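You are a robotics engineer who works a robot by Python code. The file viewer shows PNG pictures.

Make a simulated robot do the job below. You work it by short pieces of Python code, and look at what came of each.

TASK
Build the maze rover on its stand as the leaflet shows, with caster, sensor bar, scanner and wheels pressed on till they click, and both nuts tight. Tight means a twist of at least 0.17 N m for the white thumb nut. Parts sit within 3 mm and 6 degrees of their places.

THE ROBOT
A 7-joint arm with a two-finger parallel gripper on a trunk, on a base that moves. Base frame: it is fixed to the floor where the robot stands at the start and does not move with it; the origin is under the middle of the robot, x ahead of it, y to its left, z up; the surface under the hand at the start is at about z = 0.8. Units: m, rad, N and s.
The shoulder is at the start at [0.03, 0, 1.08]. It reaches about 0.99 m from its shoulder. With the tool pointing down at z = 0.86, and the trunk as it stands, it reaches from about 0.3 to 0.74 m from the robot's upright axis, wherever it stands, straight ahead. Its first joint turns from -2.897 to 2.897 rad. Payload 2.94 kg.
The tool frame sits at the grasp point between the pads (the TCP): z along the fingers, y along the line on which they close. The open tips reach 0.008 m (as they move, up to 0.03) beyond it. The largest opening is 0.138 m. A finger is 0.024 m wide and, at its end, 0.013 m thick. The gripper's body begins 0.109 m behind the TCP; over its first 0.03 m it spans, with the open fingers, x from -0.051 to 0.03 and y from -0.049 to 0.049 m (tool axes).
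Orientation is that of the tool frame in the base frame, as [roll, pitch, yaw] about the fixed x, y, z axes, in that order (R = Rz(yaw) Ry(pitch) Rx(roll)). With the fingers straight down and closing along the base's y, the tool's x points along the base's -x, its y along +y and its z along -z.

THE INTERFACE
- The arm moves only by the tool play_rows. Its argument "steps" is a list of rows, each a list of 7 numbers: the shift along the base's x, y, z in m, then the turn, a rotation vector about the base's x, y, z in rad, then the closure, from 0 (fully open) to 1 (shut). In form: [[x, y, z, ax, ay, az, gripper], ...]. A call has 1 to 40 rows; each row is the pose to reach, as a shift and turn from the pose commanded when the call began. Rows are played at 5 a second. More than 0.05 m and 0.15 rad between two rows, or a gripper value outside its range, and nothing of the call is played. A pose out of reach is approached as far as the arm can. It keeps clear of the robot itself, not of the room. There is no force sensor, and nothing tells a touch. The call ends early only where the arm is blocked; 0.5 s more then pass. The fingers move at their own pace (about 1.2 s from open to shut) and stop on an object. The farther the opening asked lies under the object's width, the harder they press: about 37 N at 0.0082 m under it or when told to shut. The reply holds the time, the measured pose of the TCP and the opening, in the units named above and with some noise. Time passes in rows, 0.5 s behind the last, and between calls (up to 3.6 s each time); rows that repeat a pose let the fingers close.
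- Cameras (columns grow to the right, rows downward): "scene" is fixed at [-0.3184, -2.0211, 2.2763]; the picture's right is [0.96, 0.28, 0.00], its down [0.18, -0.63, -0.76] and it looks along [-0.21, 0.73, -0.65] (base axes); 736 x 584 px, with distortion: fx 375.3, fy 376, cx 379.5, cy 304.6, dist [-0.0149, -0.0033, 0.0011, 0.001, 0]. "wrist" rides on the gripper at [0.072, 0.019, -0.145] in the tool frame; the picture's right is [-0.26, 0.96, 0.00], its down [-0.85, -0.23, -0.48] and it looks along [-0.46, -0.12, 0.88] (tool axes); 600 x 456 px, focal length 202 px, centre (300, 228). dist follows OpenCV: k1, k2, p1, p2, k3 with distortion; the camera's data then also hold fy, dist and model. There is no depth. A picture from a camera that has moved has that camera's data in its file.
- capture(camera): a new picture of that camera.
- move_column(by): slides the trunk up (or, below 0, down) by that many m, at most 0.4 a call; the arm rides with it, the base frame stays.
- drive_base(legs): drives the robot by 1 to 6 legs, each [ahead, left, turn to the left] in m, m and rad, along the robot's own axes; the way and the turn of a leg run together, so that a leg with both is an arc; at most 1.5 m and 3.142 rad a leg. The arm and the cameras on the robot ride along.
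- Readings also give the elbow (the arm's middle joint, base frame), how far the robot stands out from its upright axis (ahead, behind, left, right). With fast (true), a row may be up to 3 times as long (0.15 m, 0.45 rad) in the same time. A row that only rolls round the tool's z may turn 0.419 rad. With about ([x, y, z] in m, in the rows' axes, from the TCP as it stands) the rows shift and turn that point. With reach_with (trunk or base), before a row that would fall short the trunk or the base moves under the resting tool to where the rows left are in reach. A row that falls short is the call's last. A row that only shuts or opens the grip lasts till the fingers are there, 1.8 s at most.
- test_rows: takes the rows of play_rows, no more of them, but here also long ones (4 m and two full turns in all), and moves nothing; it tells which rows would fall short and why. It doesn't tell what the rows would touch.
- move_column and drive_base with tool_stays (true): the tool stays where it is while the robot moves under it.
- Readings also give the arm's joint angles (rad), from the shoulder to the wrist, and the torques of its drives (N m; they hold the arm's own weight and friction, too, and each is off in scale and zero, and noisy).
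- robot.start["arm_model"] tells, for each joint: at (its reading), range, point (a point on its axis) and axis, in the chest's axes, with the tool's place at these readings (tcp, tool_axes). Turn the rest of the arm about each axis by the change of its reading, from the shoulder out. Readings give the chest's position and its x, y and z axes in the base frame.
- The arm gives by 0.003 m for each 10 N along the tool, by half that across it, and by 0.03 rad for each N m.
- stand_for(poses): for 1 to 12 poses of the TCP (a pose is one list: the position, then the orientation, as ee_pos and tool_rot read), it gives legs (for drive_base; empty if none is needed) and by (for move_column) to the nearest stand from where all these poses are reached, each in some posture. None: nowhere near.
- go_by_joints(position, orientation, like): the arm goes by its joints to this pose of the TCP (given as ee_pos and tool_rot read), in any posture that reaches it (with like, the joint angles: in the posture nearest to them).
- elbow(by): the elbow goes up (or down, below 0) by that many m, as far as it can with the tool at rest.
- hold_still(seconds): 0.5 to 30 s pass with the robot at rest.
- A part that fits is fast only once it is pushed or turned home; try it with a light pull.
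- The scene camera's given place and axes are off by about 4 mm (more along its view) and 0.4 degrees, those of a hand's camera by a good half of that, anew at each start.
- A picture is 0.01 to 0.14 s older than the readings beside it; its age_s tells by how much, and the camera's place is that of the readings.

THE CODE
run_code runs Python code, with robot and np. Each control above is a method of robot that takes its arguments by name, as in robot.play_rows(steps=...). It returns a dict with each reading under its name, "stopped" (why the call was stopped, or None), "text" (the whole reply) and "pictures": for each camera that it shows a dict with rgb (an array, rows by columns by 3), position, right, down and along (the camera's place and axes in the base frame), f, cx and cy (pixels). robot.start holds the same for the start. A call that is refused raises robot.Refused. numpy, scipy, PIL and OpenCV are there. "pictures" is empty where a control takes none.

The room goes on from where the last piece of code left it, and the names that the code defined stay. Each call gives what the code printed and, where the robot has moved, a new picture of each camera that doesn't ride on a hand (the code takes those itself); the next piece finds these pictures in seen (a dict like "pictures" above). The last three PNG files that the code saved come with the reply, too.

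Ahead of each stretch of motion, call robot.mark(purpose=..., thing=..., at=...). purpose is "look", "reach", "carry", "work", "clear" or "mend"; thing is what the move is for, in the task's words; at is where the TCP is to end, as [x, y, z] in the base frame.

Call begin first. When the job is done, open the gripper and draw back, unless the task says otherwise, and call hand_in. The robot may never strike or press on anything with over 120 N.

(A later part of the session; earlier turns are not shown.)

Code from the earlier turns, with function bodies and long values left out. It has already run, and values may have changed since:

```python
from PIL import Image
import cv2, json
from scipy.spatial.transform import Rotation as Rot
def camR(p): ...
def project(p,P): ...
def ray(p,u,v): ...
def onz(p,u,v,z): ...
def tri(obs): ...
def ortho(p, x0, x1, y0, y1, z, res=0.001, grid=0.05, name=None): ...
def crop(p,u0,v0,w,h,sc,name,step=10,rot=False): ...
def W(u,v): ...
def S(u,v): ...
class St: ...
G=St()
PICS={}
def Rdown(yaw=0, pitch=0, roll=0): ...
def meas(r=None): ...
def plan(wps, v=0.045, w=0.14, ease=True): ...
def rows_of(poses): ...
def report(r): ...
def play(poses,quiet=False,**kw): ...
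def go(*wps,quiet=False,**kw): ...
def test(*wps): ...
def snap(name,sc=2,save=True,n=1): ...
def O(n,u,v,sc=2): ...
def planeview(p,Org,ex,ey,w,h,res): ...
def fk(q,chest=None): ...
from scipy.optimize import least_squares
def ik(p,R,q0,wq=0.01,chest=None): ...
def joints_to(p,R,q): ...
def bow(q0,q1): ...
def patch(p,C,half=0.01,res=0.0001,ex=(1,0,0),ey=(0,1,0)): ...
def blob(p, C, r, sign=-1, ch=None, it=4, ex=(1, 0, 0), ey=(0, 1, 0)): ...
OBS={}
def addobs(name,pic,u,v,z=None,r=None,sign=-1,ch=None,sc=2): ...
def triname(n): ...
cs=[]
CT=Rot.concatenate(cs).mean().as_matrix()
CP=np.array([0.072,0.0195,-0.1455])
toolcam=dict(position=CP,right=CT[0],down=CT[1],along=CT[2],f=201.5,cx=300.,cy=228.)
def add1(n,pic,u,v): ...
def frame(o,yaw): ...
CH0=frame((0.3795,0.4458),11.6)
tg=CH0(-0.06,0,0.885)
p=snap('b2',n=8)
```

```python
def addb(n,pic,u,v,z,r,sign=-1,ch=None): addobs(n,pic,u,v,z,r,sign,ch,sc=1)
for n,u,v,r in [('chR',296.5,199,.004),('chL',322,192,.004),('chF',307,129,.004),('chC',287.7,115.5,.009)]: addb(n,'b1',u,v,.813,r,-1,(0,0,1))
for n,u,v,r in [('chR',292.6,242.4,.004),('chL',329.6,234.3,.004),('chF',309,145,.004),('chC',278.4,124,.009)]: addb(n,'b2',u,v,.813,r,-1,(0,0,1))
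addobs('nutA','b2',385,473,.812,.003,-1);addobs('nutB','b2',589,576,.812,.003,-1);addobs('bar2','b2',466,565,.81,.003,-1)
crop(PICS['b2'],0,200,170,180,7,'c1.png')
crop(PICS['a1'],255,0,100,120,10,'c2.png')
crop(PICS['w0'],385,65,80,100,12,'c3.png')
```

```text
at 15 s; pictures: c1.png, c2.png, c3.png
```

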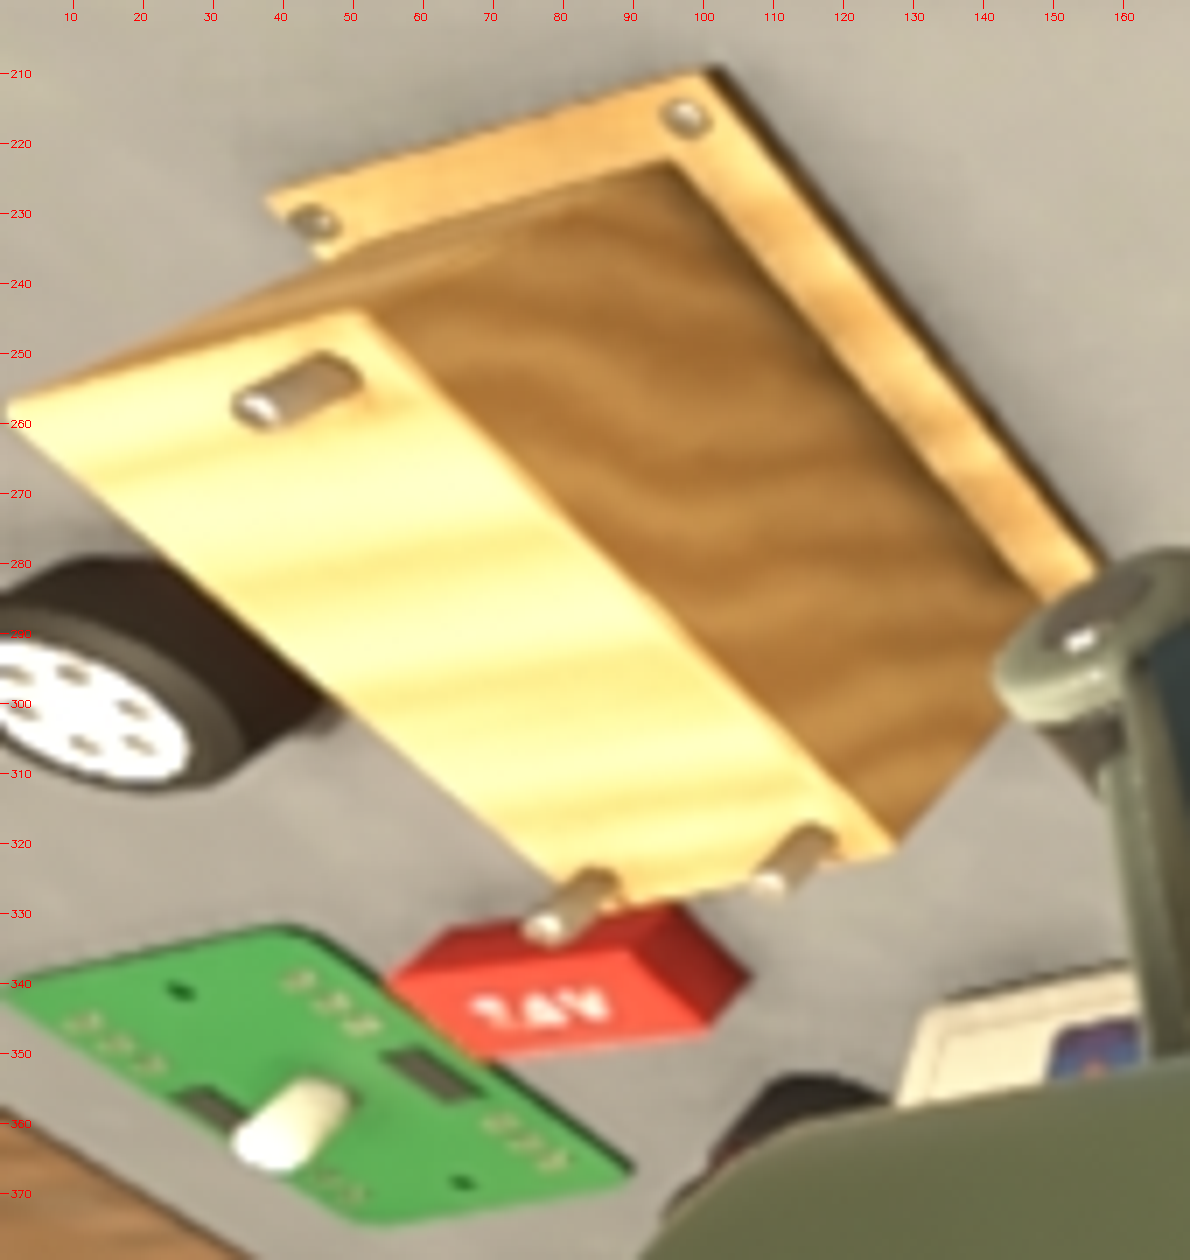

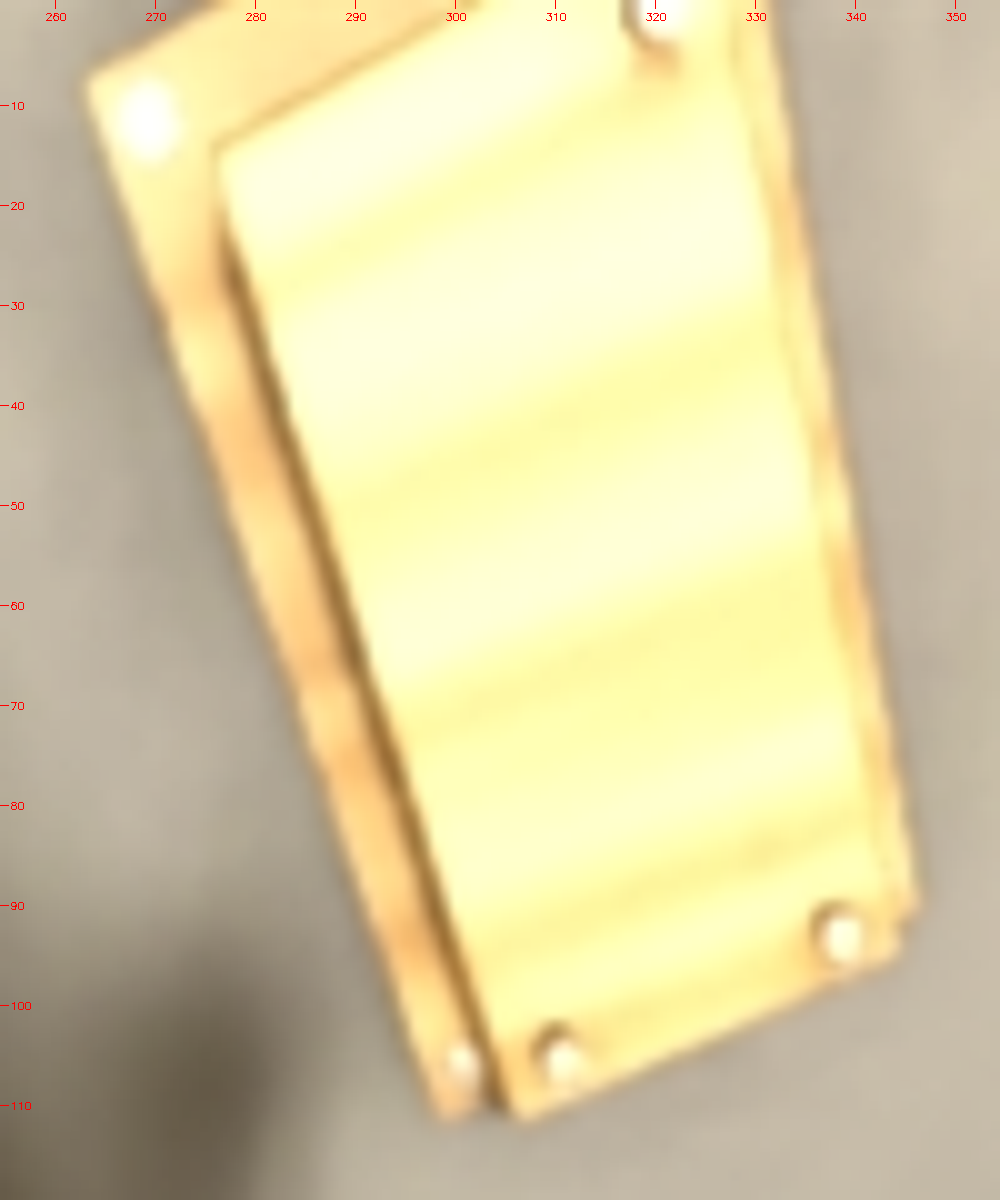

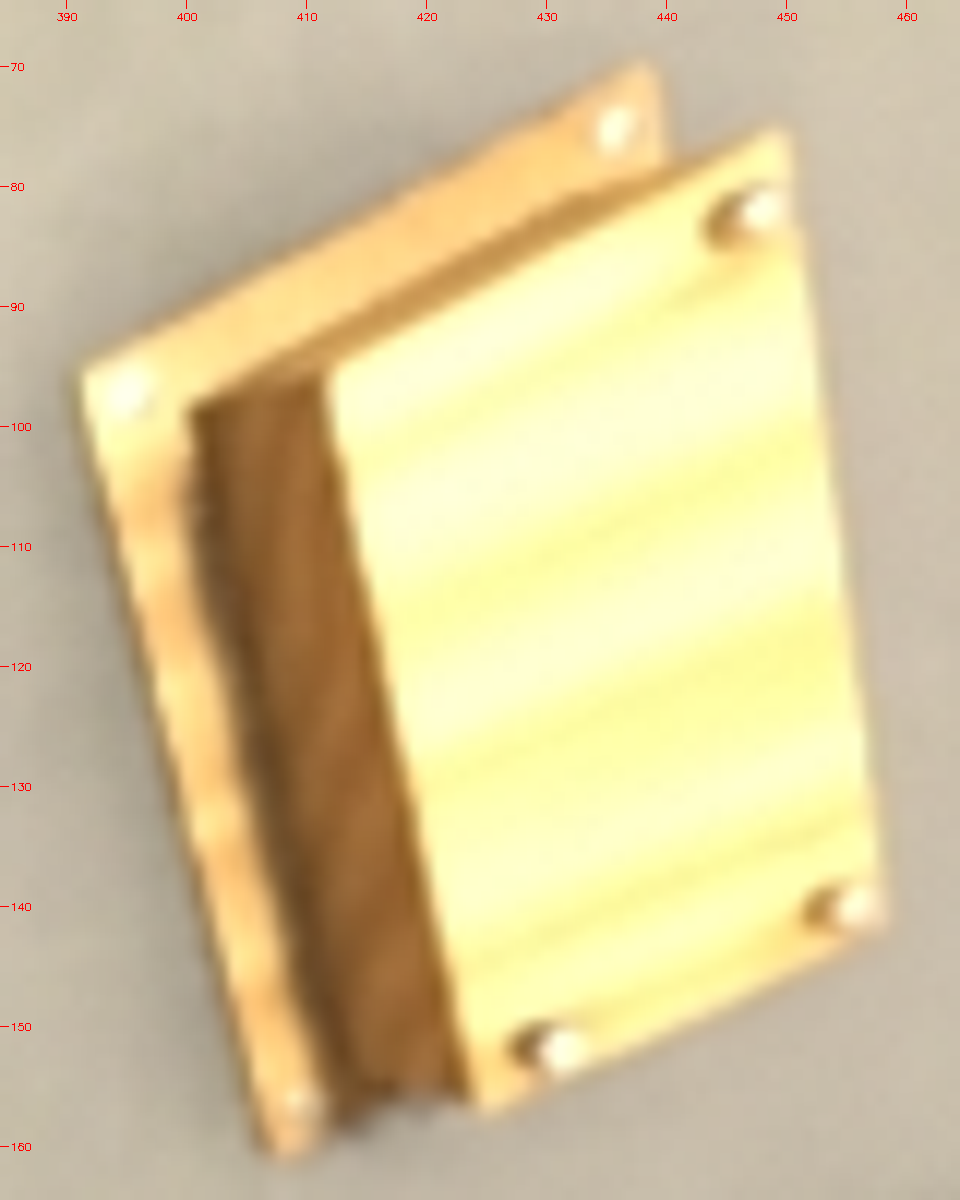

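```python
add1('stTopNR','b2',-0.2,257.7);add1('stTopNL','b2',51.2,243.2);add1('stTopFL','b2',127.8,321)
add1('pinN','b2',36.3,258.2);add1('pinFR','b2',77.6,331.8);add1('pinFL','b2',109.3,325.6)
add1('pinN','w0',447.8,81.8);add1('pinFR','w0',431.3,152);add1('pinFL','w0',455.8,139.9);add1('pinFR','a1',310.8,106);add1('pinFL','a1',338.8,93.4)
add1('scNR','w0',395,97);add1('scNR','a1',269.2,11.5);add1('scNR','b1',124,193.2);add1('scNR','b2',44.3,231.2)
add1('scNL','w0',435.8,75.2);add1('scNL','b1',162.6,181.5);add1('scNL','b2',97.5,216.3)
add1('bdN','b2',25.3,341.2);add1('bdF','b2',65.5,368.6);add1('bdN','a1',212.5,168.7);add1('bdF','a1',236,198);add1('bdF','a2',55.5,139)
add1('lfBR','a1',298.2,160);add1('lfBR','a2',122.3,84.8)
FT=[((216.3,226.5),(0.012,-.069,0.008)),((227.8,248),(-0.012,-.069,0.008)),((380.5,185),(0.012,.069,0.008)),((382,212),(-0.012,.069,0.008))]
RAW={}
def corrected(p,m,d=None):
    # m: mount correction (shift in camera axes, rotvec in camera axes); d: per picture correction
    R=camR(p);U,_,Vt=np.linalg.svd(R);R=U@Vt
    pos=p['position']+R.T@m[:3];R2=Rot.from_rotvec(m[3:6]).as_matrix()@R
    if d is not None: pos=pos+d[:3];R2=Rot.from_rotvec(d[3:]).as_matrix()@R2
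    q=dict(p);q.update(position=pos,right=R2[0],down=R2[1],along=R2[2]);return q
def bundle(sp=0.0003,sr=0.0007,sf=0.7,verbose=True):
    for k in PICS: RAW.setdefault(k,PICS[k])
    names=[n for n in OBS if len(OBS[n])>1];pk=sorted({k for n in names for k in OBS[n]})
    X0=np.array([tri([(RAW[k],*uv) for k,uv in OBS[n].items()])[0] for n in names])
    def f(x):
        m=x[:6];D=x[6:6+6*len(pk)].reshape(-1,6);X=x[6+6*len(pk):].reshape(-1,3)
        res=[m[:3]/0.002,m[3:]/0.004,(D[:,:3]/sp).ravel(),(D[:,3:]/sr).ravel()]
        for j,k in enumerate(pk):
            c=corrected(RAW[k],m,D[j]);ids=[i for i,n in enumerate(names) if k in OBS[n]]
            res.append(((project(c,X[ids])-np.array([OBS[names[i]][k] for i in ids]))/0.3).ravel())
        c=corrected(toolcam,m)
        for uv,P in FT: res.append((project(c,P)-uv)/sf)
        return np.concatenate(res)
    s=least_squares(f,np.r_[np.zeros(6+6*len(pk)),X0.ravel()],x_scale=0.001,loss='soft_l1',f_scale=2)
    m=s.x[:6];D=s.x[6:6+6*len(pk)].reshape(-1,6);X=s.x[6+6*len(pk):].reshape(-1,3)
    cov=np.linalg.inv(s.jac.T@s.jac)
    print('mount mm',np.round(m[:3]*1000,2),'deg',np.round(np.degrees(m[3:]),3),'sd',np.round(np.sqrt(np.diag(cov))[:6]*1000,2),'rms',np.sqrt(np.mean(s.fun**2)))
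    if verbose:
        for j,k in enumerate(pk): print(k,np.round(D[j]*1000,2))
    return m,dict(zip(names,X))
MOUNT,PT=bundle()
for n in PT: print(n,np.round(PT[n],4))
TC=corrected(toolcam,MOUNT);print(TC['position'],[np.round(project(TC,P)-uv,2) for uv,P in FT])
for u,v,y in [(225,221.7,-.06275),(236,243,-.06275),(370,185.5,.06275),(372,210,.06275)]:
    d=ray(TC,u,v);print(np.round(TC['position']+d*(y-TC['position'][1])/d[1],4))
```

```text
mount mm [ 2.09 -0.33  0.44] deg [ 0.084 -0.001  0.138] sd [0.46 0.49 0.61 2.44 1.7  0.95] rms 0.6089742289408079
a1 [-0.2   0.05 -0.11 -0.53 -0.55  0.28]
a2 [-0.12 -0.14  0.04 -0.08  0.7   0.13]
b1 [ 0.19 -0.41  0.26  0.78  1.33  0.25]
b2 [-0.09  0.46 -0.31 -0.55 -1.32 -0.24]
w0 [ 0.24  0.06  0.11  0.58 -0.09 -0.34]
nutA [0.371  0.296  0.8103]
nutB [0.465  0.4197 0.8112]
bar1 [0.4445 0.2878 0.8105]
bar2 [0.4495 0.3313 0.8108]
chR [0.3854 0.4238 0.8118]
whA [ 0.3515 -0.0421  0.8192]
whB [ 0.4626 -0.0058  0.8196]
tc1 [ 0.3297 -0.2567  0.802 ]
stTopNR [0.3595 0.1117 0.8568]
stTopNL [0.3453 0.1781 0.8563]
stTopFR [0.4811 0.1369 0.8561]
stTopFL [0.4661 0.2033 0.8577]
pinN [0.355  0.1687 0.8676]
pinFR [0.4694 0.1444 0.8683]
pinFL [0.4593 0.1911 0.8684]
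chL [0.3756 0.4701 0.813 ]
chF [0.2714 0.4482 0.8078]
chC [0.2501 0.4197 0.8234]
scNR [0.3558 0.1028 0.8044]
scNL [0.3389 0.1831 0.8043]
bdN [ 0.5825 -0.0936  0.8007]
bdF [ 0.6765 -0.0732  0.8014]
lfBR [0.5954 0.1086 0.807 ]
[ 0.07153328  0.02153368 -0.14495748] [array([ 0.35, -0.76]), array([0.69, 0.14]), array([-0.86, -0.2 ]), array([-0.09,  0.24])]
[ 0.012  -0.0628  0.0124]
[-0.0112 -0.0628  0.013 ]
[0.0119 0.0628 0.0118]
[-0.0108  0.0628  0.0137]
at 15 s; pictures: none, as the robot has not moved
```

```python
def C(k): return corrected(PICS[k],MOUNT)
def tipext(gap): return 0.03-0.099+np.sqrt(0.099**2-max(gap/2-0.0067,0)**2)
def fview(p,F,u0,u1,v0,v1,z,res=0.0002,grid=0.01,name=None,gain=1.0,gamma=1.0,marks=()):
    us=np.arange(u1,u0,-res);vs=np.arange(v1,v0,-res);V,U=np.meshgrid(vs,us)
    o=F(0,0,z);P=o+U[...,None]*(F(1,0,z)-o)+V[...,None]*(F(0,1,z)-o)
    uv=project(p,P).astype(np.float32)
    im=cv2.remap(p['rgb'],uv[...,0],uv[...,1],cv2.INTER_CUBIC)
    im=np.ascontiguousarray(np.clip(255*(im/255.)**gamma*gain,0,255).astype(np.uint8))
    if grid:
        ov=im.copy()
        for k in range(int(np.ceil(u0/grid)),int(np.floor(u1/grid))+1):
            r_=int(round((u1-k*grid)/res));cv2.line(ov,(0,r_),(im.shape[1],r_),(0,255,255),1)
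            for a in(im,ov): cv2.putText(a,'%d'%round(k*grid*1000),(2,r_-2),0,0.4,(255,0,0),1)
        for k in range(int(np.ceil(v0/grid)),int(np.floor(v1/grid))+1):
            c_=int(round((v1-k*grid)/res));cv2.line(ov,(c_,0),(c_,im.shape[0]),(0,255,255),1)
            for a in(im,ov): cv2.putText(a,'%d'%round(k*grid*1000),(c_+2,12),0,0.4,(255,0,0),1)
        im=cv2.addWeighted(im,0.78,ov,0.22,0)
    for (u,v,r) in marks: cv2.circle(im,(int(round((v1-v)/res*8)),int(round((u1-u)/res*8))),int(r/res*8),(255,0,0),1,cv2.LINE_AA,3)
    if name: Image.fromarray(im).save(name)
    return im
c=C('b2');H={}
for n in('chR','chL','chF','chC'): H[n]=onz(c,*OBS[n]['b2'],.8125);print(n,np.round(H[n],4))
o=(H['chR']+H['chL'])/2;yw=np.degrees(np.arctan2(*(o-H['chC'])[1::-1]));print(o,yw,np.degrees(np.arctan2(*(H['chL']-H['chF'])[1::-1])))
CH0=frame(o,yw)
fview(c,CH0,-0.19,0.03,-0.07,0.07,.8125,res=0.00018,name='o.png',gamma=0.7);
```

```text
chR [0.385  0.423  0.8125]
chL [0.3762 0.4695 0.8125]
chF [0.2712 0.4472 0.8125]
chC [0.2504 0.4178 0.8125]
[0.38062826 0.44624499 0.8125    ] 12.309060823073894 11.955844833884802
at 15 s; pictures: o.png
```

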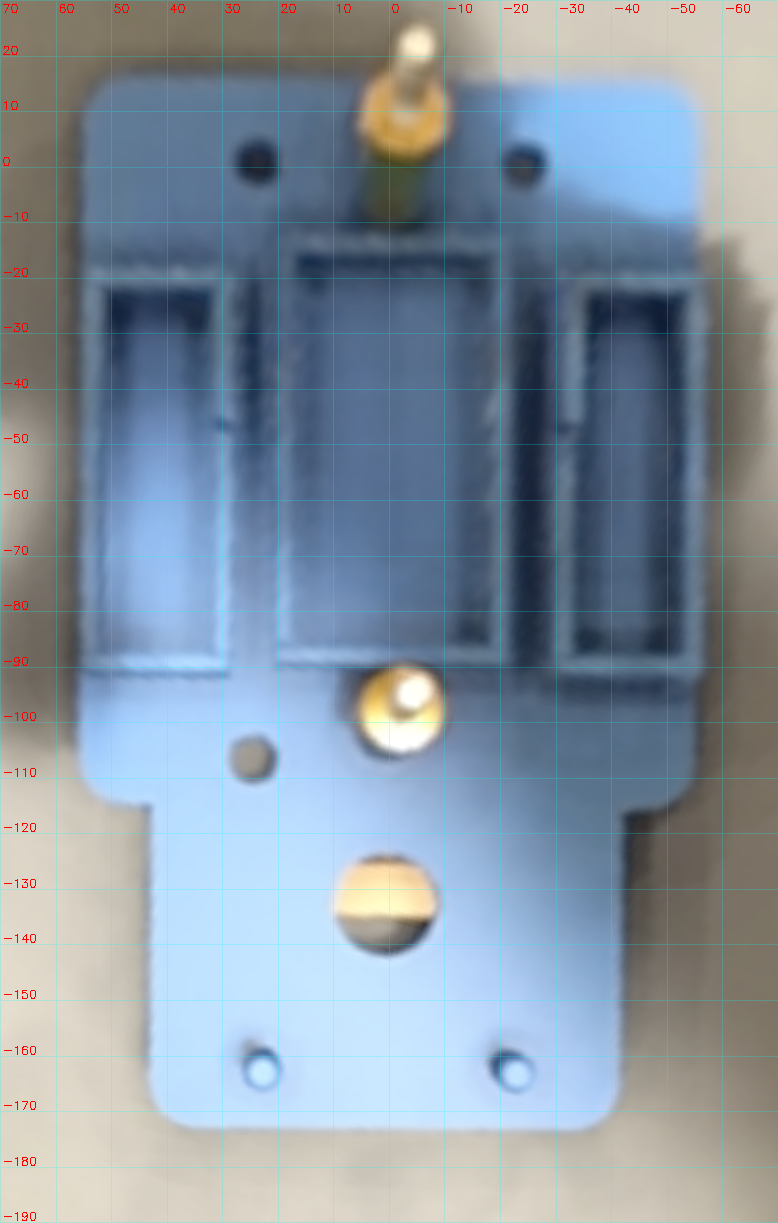

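```python
def gof(gap): return float(np.clip(1-gap/0.138,0,1))
CH0=frame(o,11.9)
pg=CH0(-0.062,0,0.8220)
robot.mark(purpose='reach',thing='chassis',at=list(pg))
go((pg+[0,0,0.02],Rdown(11.9),None,0.03),(pg,None,None,0.012),(pg,None,gof(0.101)))
p=snap('b3',n=6)
```

```text
t 16.4 pos [0.3212 0.4344 0.8228] err_mm [1.2 0.9 0.8] rot_err_deg [-0.1  -0.25 -0.06] gap 0.1097 stopped None
   q [-1.11, 0.719, -0.171, 1.691, 0.159, 0.745, 0.658] tau [0.19, -16.15, -1.07, -5.71, 0.0, 0.12, 0.01]
at 16 s; pictures: scene, b3.png
```

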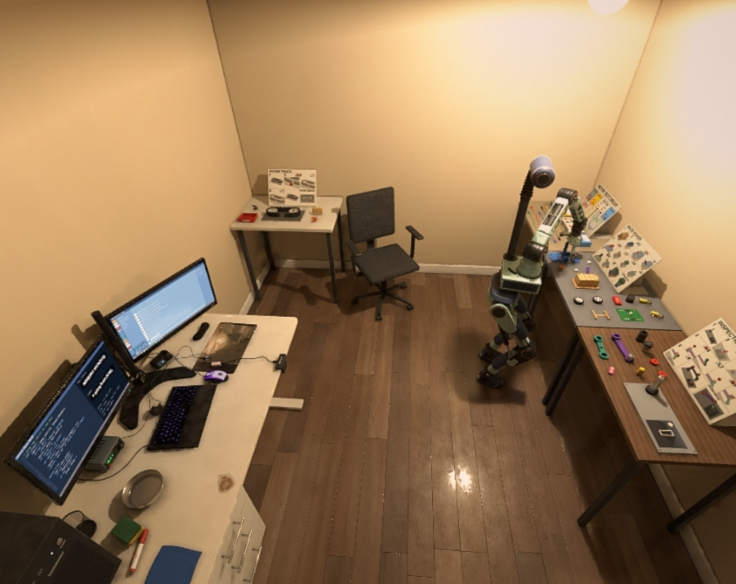

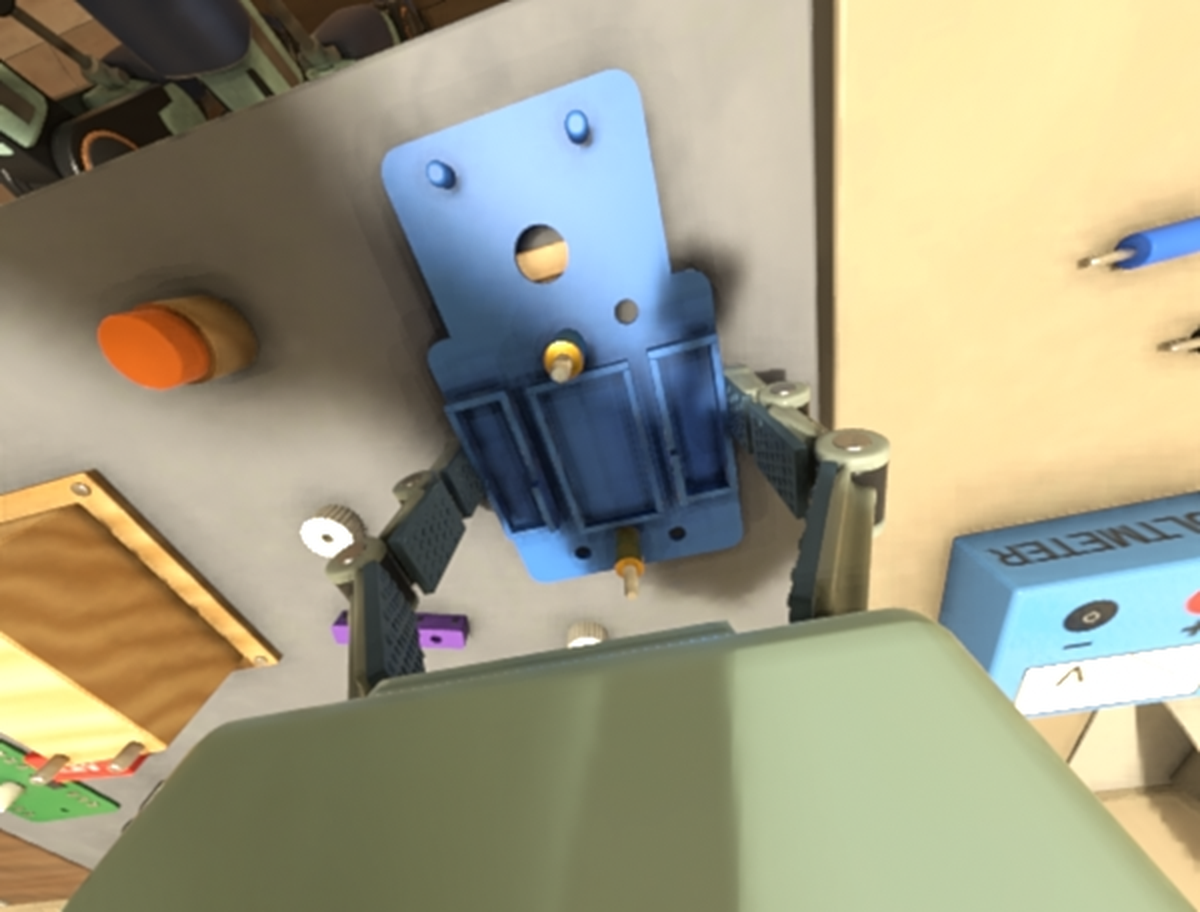

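```python
ST=frame((0.4643,0.1677),12.0)
robot.mark(purpose='carry',thing='chassis',at=list(ST(-0.062,0,0.870)))
go((pg+[0,0,0.03],None,None,0.02),(pg+[0.015,-0.04,0.075],None,None),(ST(-0.062,0.095,0.905),Rdown(12.0)))
p=snap('b4',n=8)
crop(p,60,20,330,300,4,'c1.png')
```

```text
t 18.5 pos [0.3828 0.2485 0.904 ] err_mm [-1.1  0.8 -1. ] rot_err_deg [ 0.02  0.06 -0.22] gap 0.1097 stopped None
   q [-0.833, 0.379, -0.262, 2.0, 0.138, 0.778, 0.284] tau [0.57, -12.74, -1.31, -6.45, 0.02, 0.16, -0.05]
at 18 s; pictures: scene, b4.png, c1.png
```

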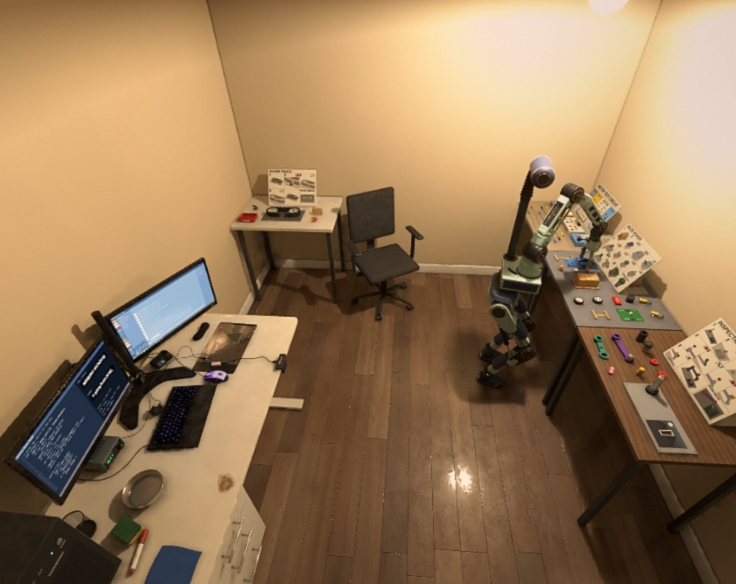

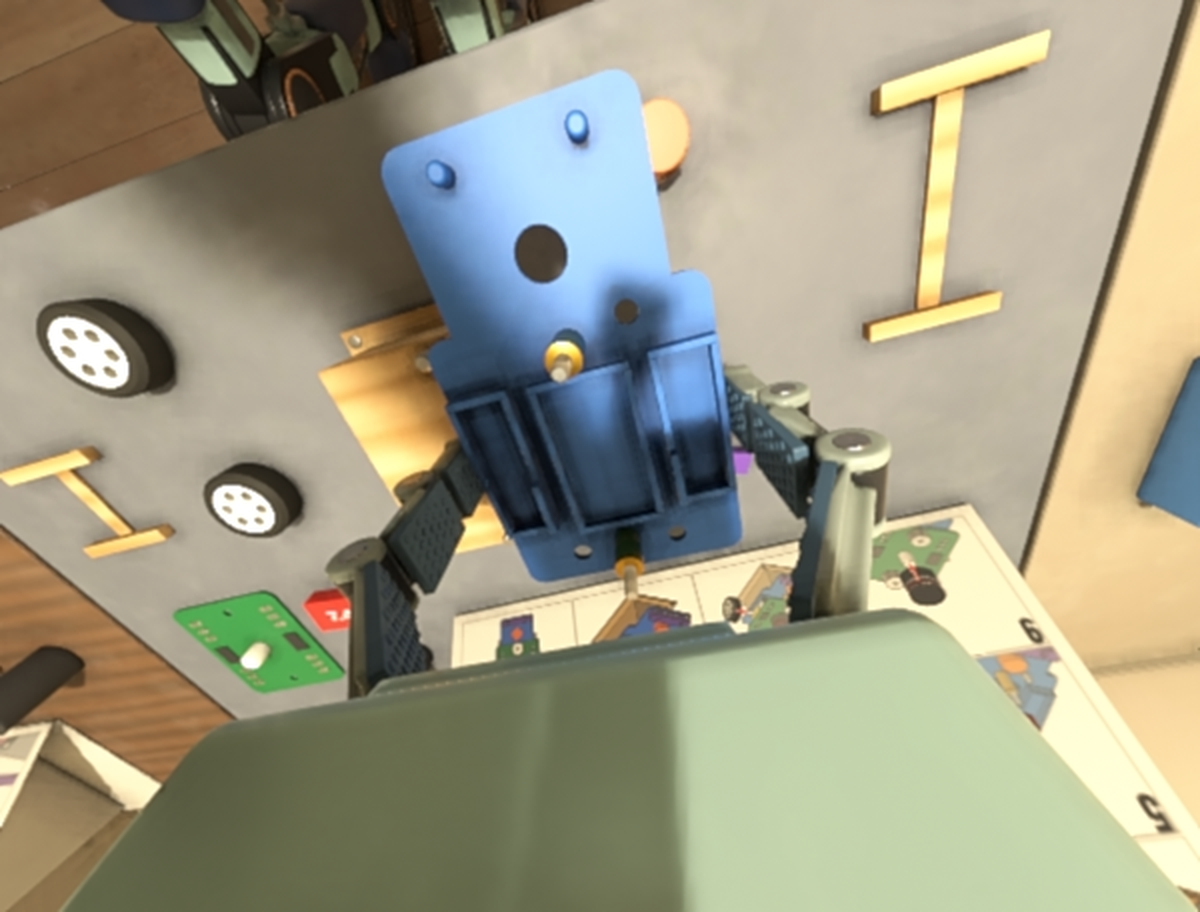

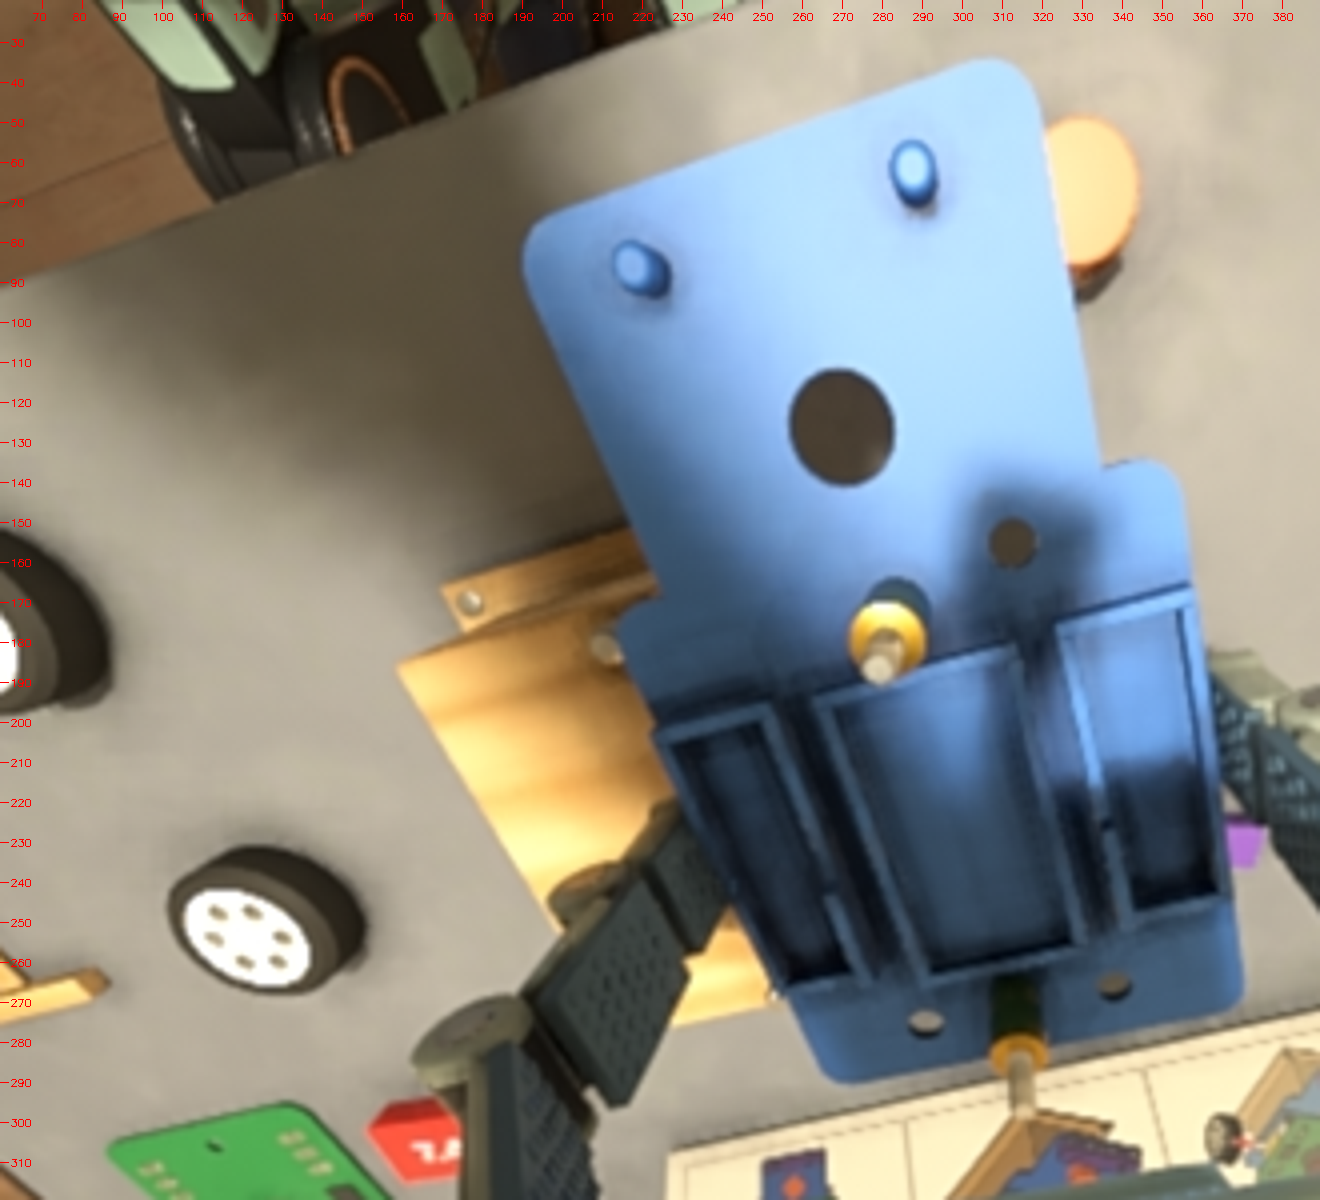

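```python
add1('pinN','b4',210.6,181.3);add1('stTopNR','b4',158,185.6);add1('scNR','b4',177.2,170)
addb('whB','b4',121,254,.82,.02,1);addobs('whA','b4',88,353,.82,.02,1)
add1('bdN','b4',113,306);addobs('bdF','b4',293,678,.802,.003,-1)
addobs('nutA','b3',327,537,.812,.003,-1);addobs('bar2','b3',436,639,.81,.003,-1);addobs('scNL','b3',81,488)
MOUNT,PT=bundle(verbose=False);TC=corrected(toolcam,MOUNT)
def toolpose(k):
    # tool pose from the camera's pose in that picture
    p=PICS[k];U,_,Vt=np.linalg.svd(camR(p));Rt=(U@Vt).T@CT
    return p['position']-Rt@CP,Rot.from_matrix(Rt)
def toT(k,X): t,R=toolpose(k);return R.inv().apply(np.array(X)-t)
for k in ('b1','b2','b3','b4'):
    t,R=toolpose(k);print(k,'cam-cmd',np.round((t-PICS[k]['cmd'][0])*1000,2),np.round(np.degrees((R*PICS[k]['cmd'][1].inv()).as_rotvec()),2),'read-cam',np.round((PICS[k]['tcp']-t)*1000,2),np.round(np.degrees((PICS[k]['R']*R.inv()).as_rotvec()),2))
c=C('b3');HT={}
for n,u,v,r in [('chR',291,276,.004),('chL',338,266.5,.004),('chF',312.8,155.5,.004),('chC',270.3,126.5,.009)]:
    X=blob(c,onz(c,u,v,.8125),r,-1,(0,0,1));HT[n]=toT('b3',X);print(n,np.round(X,4),np.round(HT[n],4),project(c,X))
for n in('pinN','pinFR','pinFL','stTopNR','stTopNL','stTopFR','stTopFL'): print(n,np.round(PT[n],4))
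def fit2d(A,B):
    A=np.array(A)[:,:2];B=np.array(B)[:,:2];a=A.mean(0);b=B.mean(0);A0=A-a;B0=B-b
    th=np.arctan2((A0[:,0]*B0[:,1]-A0[:,1]*B0[:,0]).sum(),(A0*B0).sum())
    R2=np.array([[np.cos(th),-np.sin(th)],[np.sin(th),np.cos(th)]]);t=b-R2@a
    return np.degrees(th),t,(A@R2.T+t-B)
A=[Rdown(0).apply(HT[n]) for n in('chR','chL','chF')];B=[PT[n] for n in('pinFR','pinFL','pinN')]
yw,t,e=fit2d(A,B);print(yw,t,np.round(e*1000,2))
```

```text
mount mm [2.28 0.14 0.51] deg [-0.06   0.053  0.151] sd [0.42 0.41 0.6  1.9  1.43 0.87] rms 0.6694160970810727
b1 cam-cmd [-0.48  1.38 -0.18] [ 0.26  0.04 -0.18] read-cam [0.18 0.02 0.08] [0.04 0.08 0.  ]
b2 cam-cmd [0.95 0.26 1.01] [-0.18  0.31  0.21] read-cam [-1.27  0.4  -0.71] [-0.04 -0.01 -0.14]
b3 cam-cmd [0.22 1.18 0.68] [-0.16 -0.2  -0.02] read-cam [ 1.02 -0.24  0.12] [ 0.06 -0.05 -0.04]
b4 cam-cmd [-0.42 -1.39 -0.34] [ 0.05 -0.05 -0.29] read-cam [-0.68  2.16 -0.66] [-0.03  0.11  0.07]
chR [0.3839 0.4243 0.8125] [-0.0602 -0.0232  0.0104] [291.44362876 275.47124498]
chL [0.3747 0.4708 0.8125] [-0.0608  0.0241  0.0103] [338.12492713 266.39836008]
chF [0.2703 0.4485 0.8125] [0.046  0.0239 0.01  ] [312.45116815 155.6271522 ]
chC [0.2511 0.4181 0.8125] [ 0.071  -0.0019  0.01  ] [267.75743315 129.18678982]
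pinN [0.3546 0.1688 0.868 ]
pinFR [0.4688 0.1443 0.8684]
pinFL [0.4588 0.191  0.8685]
stTopNR [0.3588 0.1115 0.8572]
stTopNL [0.3448 0.178  0.8566]
stTopFR [0.4805 0.1368 0.856 ]
stTopFL [0.4655 0.2032 0.8577]
11.923378770019518 [0.40467063 0.15475411] [[-0.47  0.19]
 [ 0.37 -0.02]
 [ 0.1  -0.17]]
at 18 s; pictures: none, as the robot has not moved
```

```python
tgt=np.r_[t,0.8712];Rt=Rdown(yw)
robot.mark(purpose='carry',thing='chassis',at=list(tgt))
go((tgt+[0,0.02,0.025],Rt,None,0.04),(tgt+[0,0,0.015],Rt,None,0.015))
def state(k):
    t,R=toolpose(k);print(k,'tool',np.round(t,4),'vs cmd mm',np.round((t-PICS[k]['cmd'][0])*1000,2),'deg',np.round(np.degrees((R*PICS[k]['cmd'][1].inv()).as_rotvec()),2));return t,R
p=snap('b5',n=8,save=False);tt,RR=state('b5')
for a,b in(('chR','pinFR'),('chL','pinFL'),('chF','pinN')): print(a,np.round((tt+RR.apply(HT[a])-PT[b])*1000,1),project(C('b5'),PT[b]))
crop(p,230,100,150,200,6,'c1.png')
```

```text
t 19.6 pos [0.4027 0.1563 0.8874] err_mm [-2.   1.5  1.2] rot_err_deg [ 0.04 -0.05 -0.14] gap 0.1097 stopped None
   q [-0.642, 0.358, -0.284, 2.103, 0.154, 0.698, 0.051] tau [-0.28, -12.21, -0.9, -5.71, 0.02, 0.07, 0.0]
b5 tool [0.4039 0.1556 0.8866] vs cmd mm [-0.78  0.84  0.36] deg [ 0.06 -0.05 -0.05]
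chR [-1.3  1.   7.8] [290.87826942 271.32209379]
chL [-0.4  0.8  7.9] [336.03873248 261.70050388]
chF [-0.7  0.7  8.6] [310.94371634 154.78462261]
at 20 s; pictures: scene, c1.png
```

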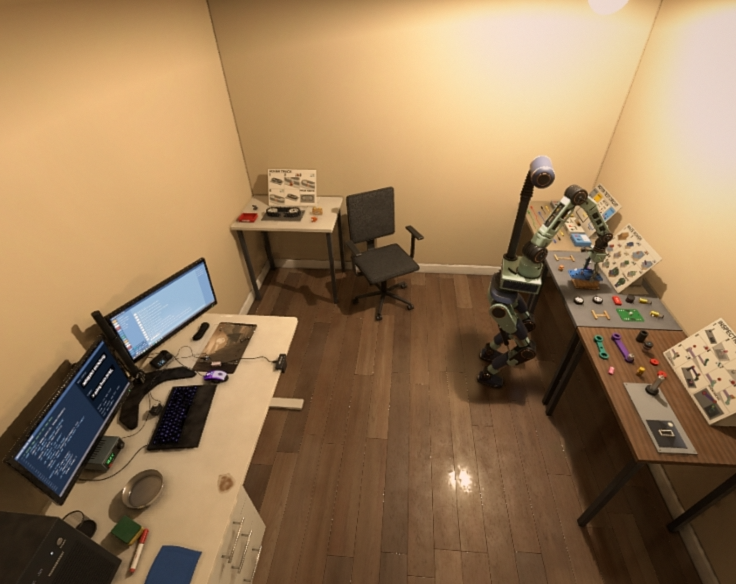

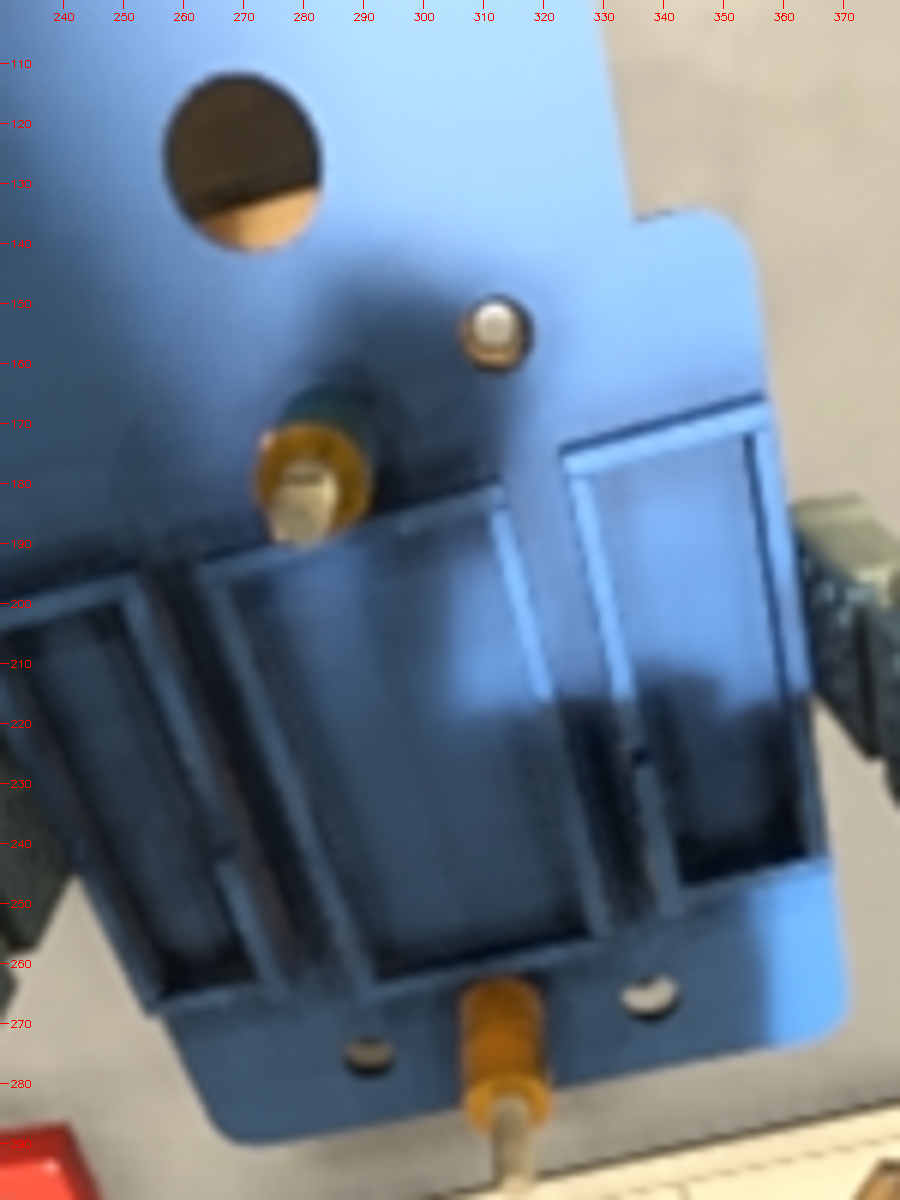

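```python
tgt=tgt+[0.0002,-0.0005,0]
go((tgt+[0,0,-0.0005],None,None,0.004))
p=snap('b6',n=8,save=False);tt,RR=state('b6')
crop(p,180,20,220,290,4,'c1.png')
```

```text
t 20.5 pos [0.4032 0.1555 0.872 ] err_mm [-1.7  1.2  1.3] rot_err_deg [ 0.04 -0.05 -0.14] gap 0.1097 stopped None
   q [-0.63, 0.391, -0.274, 2.11, 0.169, 0.66, 0.035] tau [1.55, -9.75, -1.84, -4.1, -0.26, 0.03, -0.1]
b6 tool [0.4037 0.1538 0.8724] vs cmd mm [-1.19 -0.46  1.75] deg [ 0.15 -0.05 -0.15]
at 21 s; pictures: scene, c1.png
```

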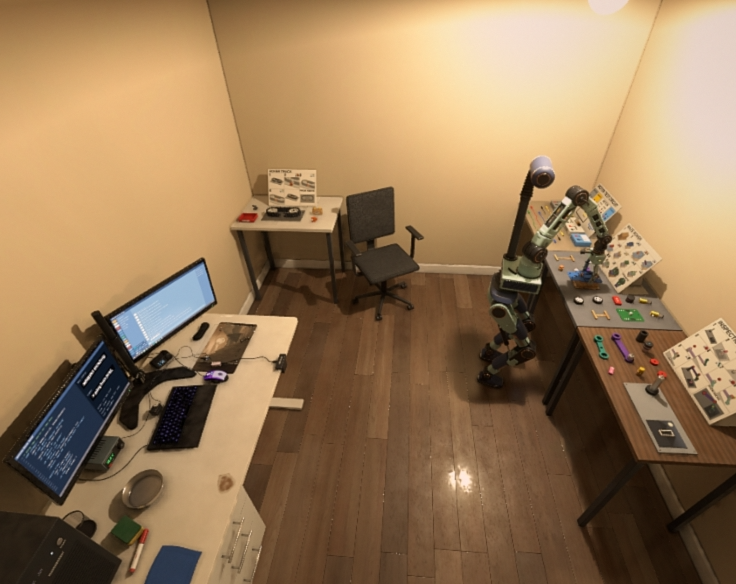

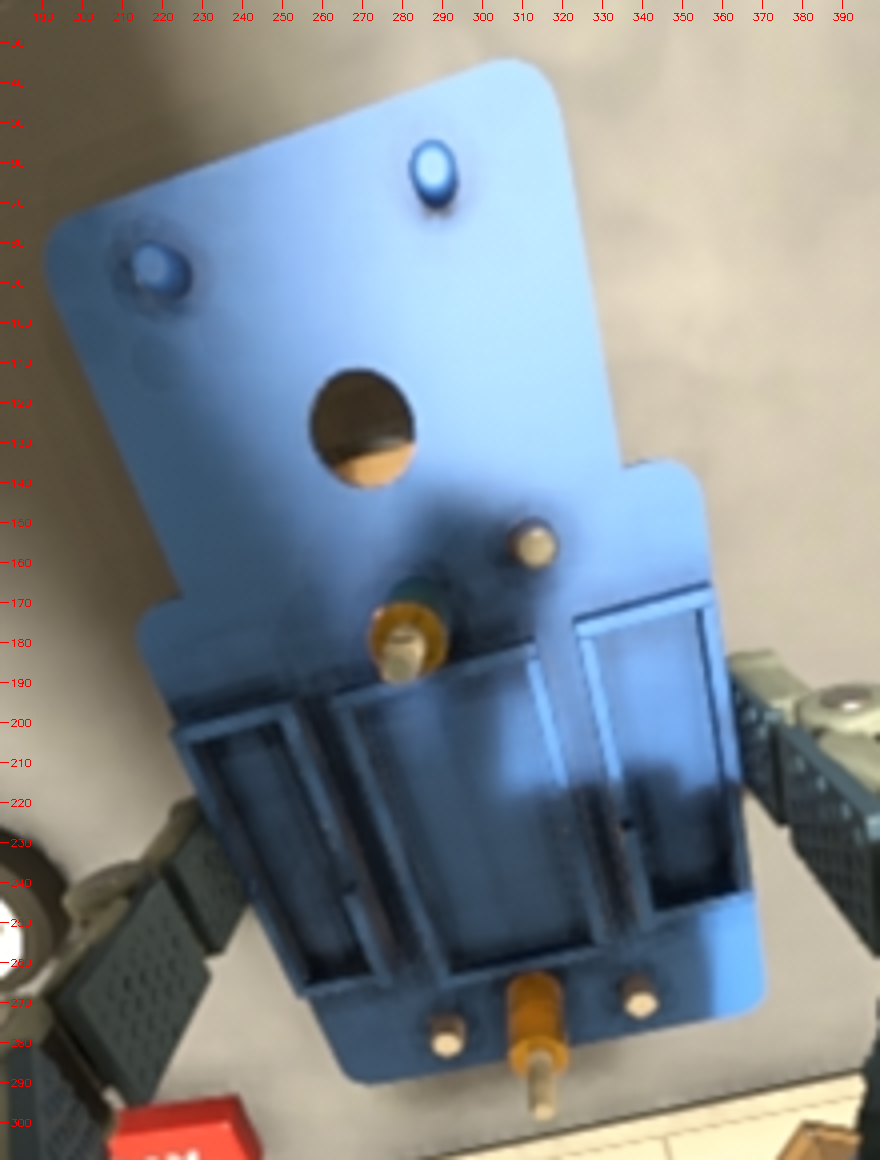

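```python
def orange_top(k,u,v,z):
    c=C(k);return blob(c,onz(c,u,v,z),0.013,1,(1,-0.3,-1))
addobs('casT','b1',398,277,.835,None);addobs('casT','b2',272,318,.835,None);addobs('casT','b3',141,349,.835,None)
print(tri([(C(k),*uv) for k,uv in OBS['casT'].items()]))
p0=G.p.copy()
robot.mark(purpose='clear',thing='chassis',at=list(p0+[-0.01,0,0.075]))
go((p0,None,gof(0.127)),(p0+[0,0,0.03],None,None,0.03),(p0+[-0.01,0.005,0.075],None,None))
p=snap('c1',n=8)
crop(PICS['b3'],40,135,100,70,12,'c2.png')
```

```text
(array([0.27083314, 0.28329551, 0.83180807]), [array([-0.44,  0.07]), array([ 1.38, -0.95]), array([-0.96,  1.2 ])])
t 22.2 pos [0.3945 0.159  0.9442] err_mm [-0.4 -0.3 -1.5] rot_err_deg [-0.21 -0.28 -0.32] gap 0.1269 stopped None
   q [-0.684, 0.229, -0.298, 2.075, 0.084, 0.845, 0.133] tau [0.97, -10.06, -0.13, -6.86, 0.16, 0.18, -0.07]
at 22 s; pictures: scene, c1.png, c2.png
```

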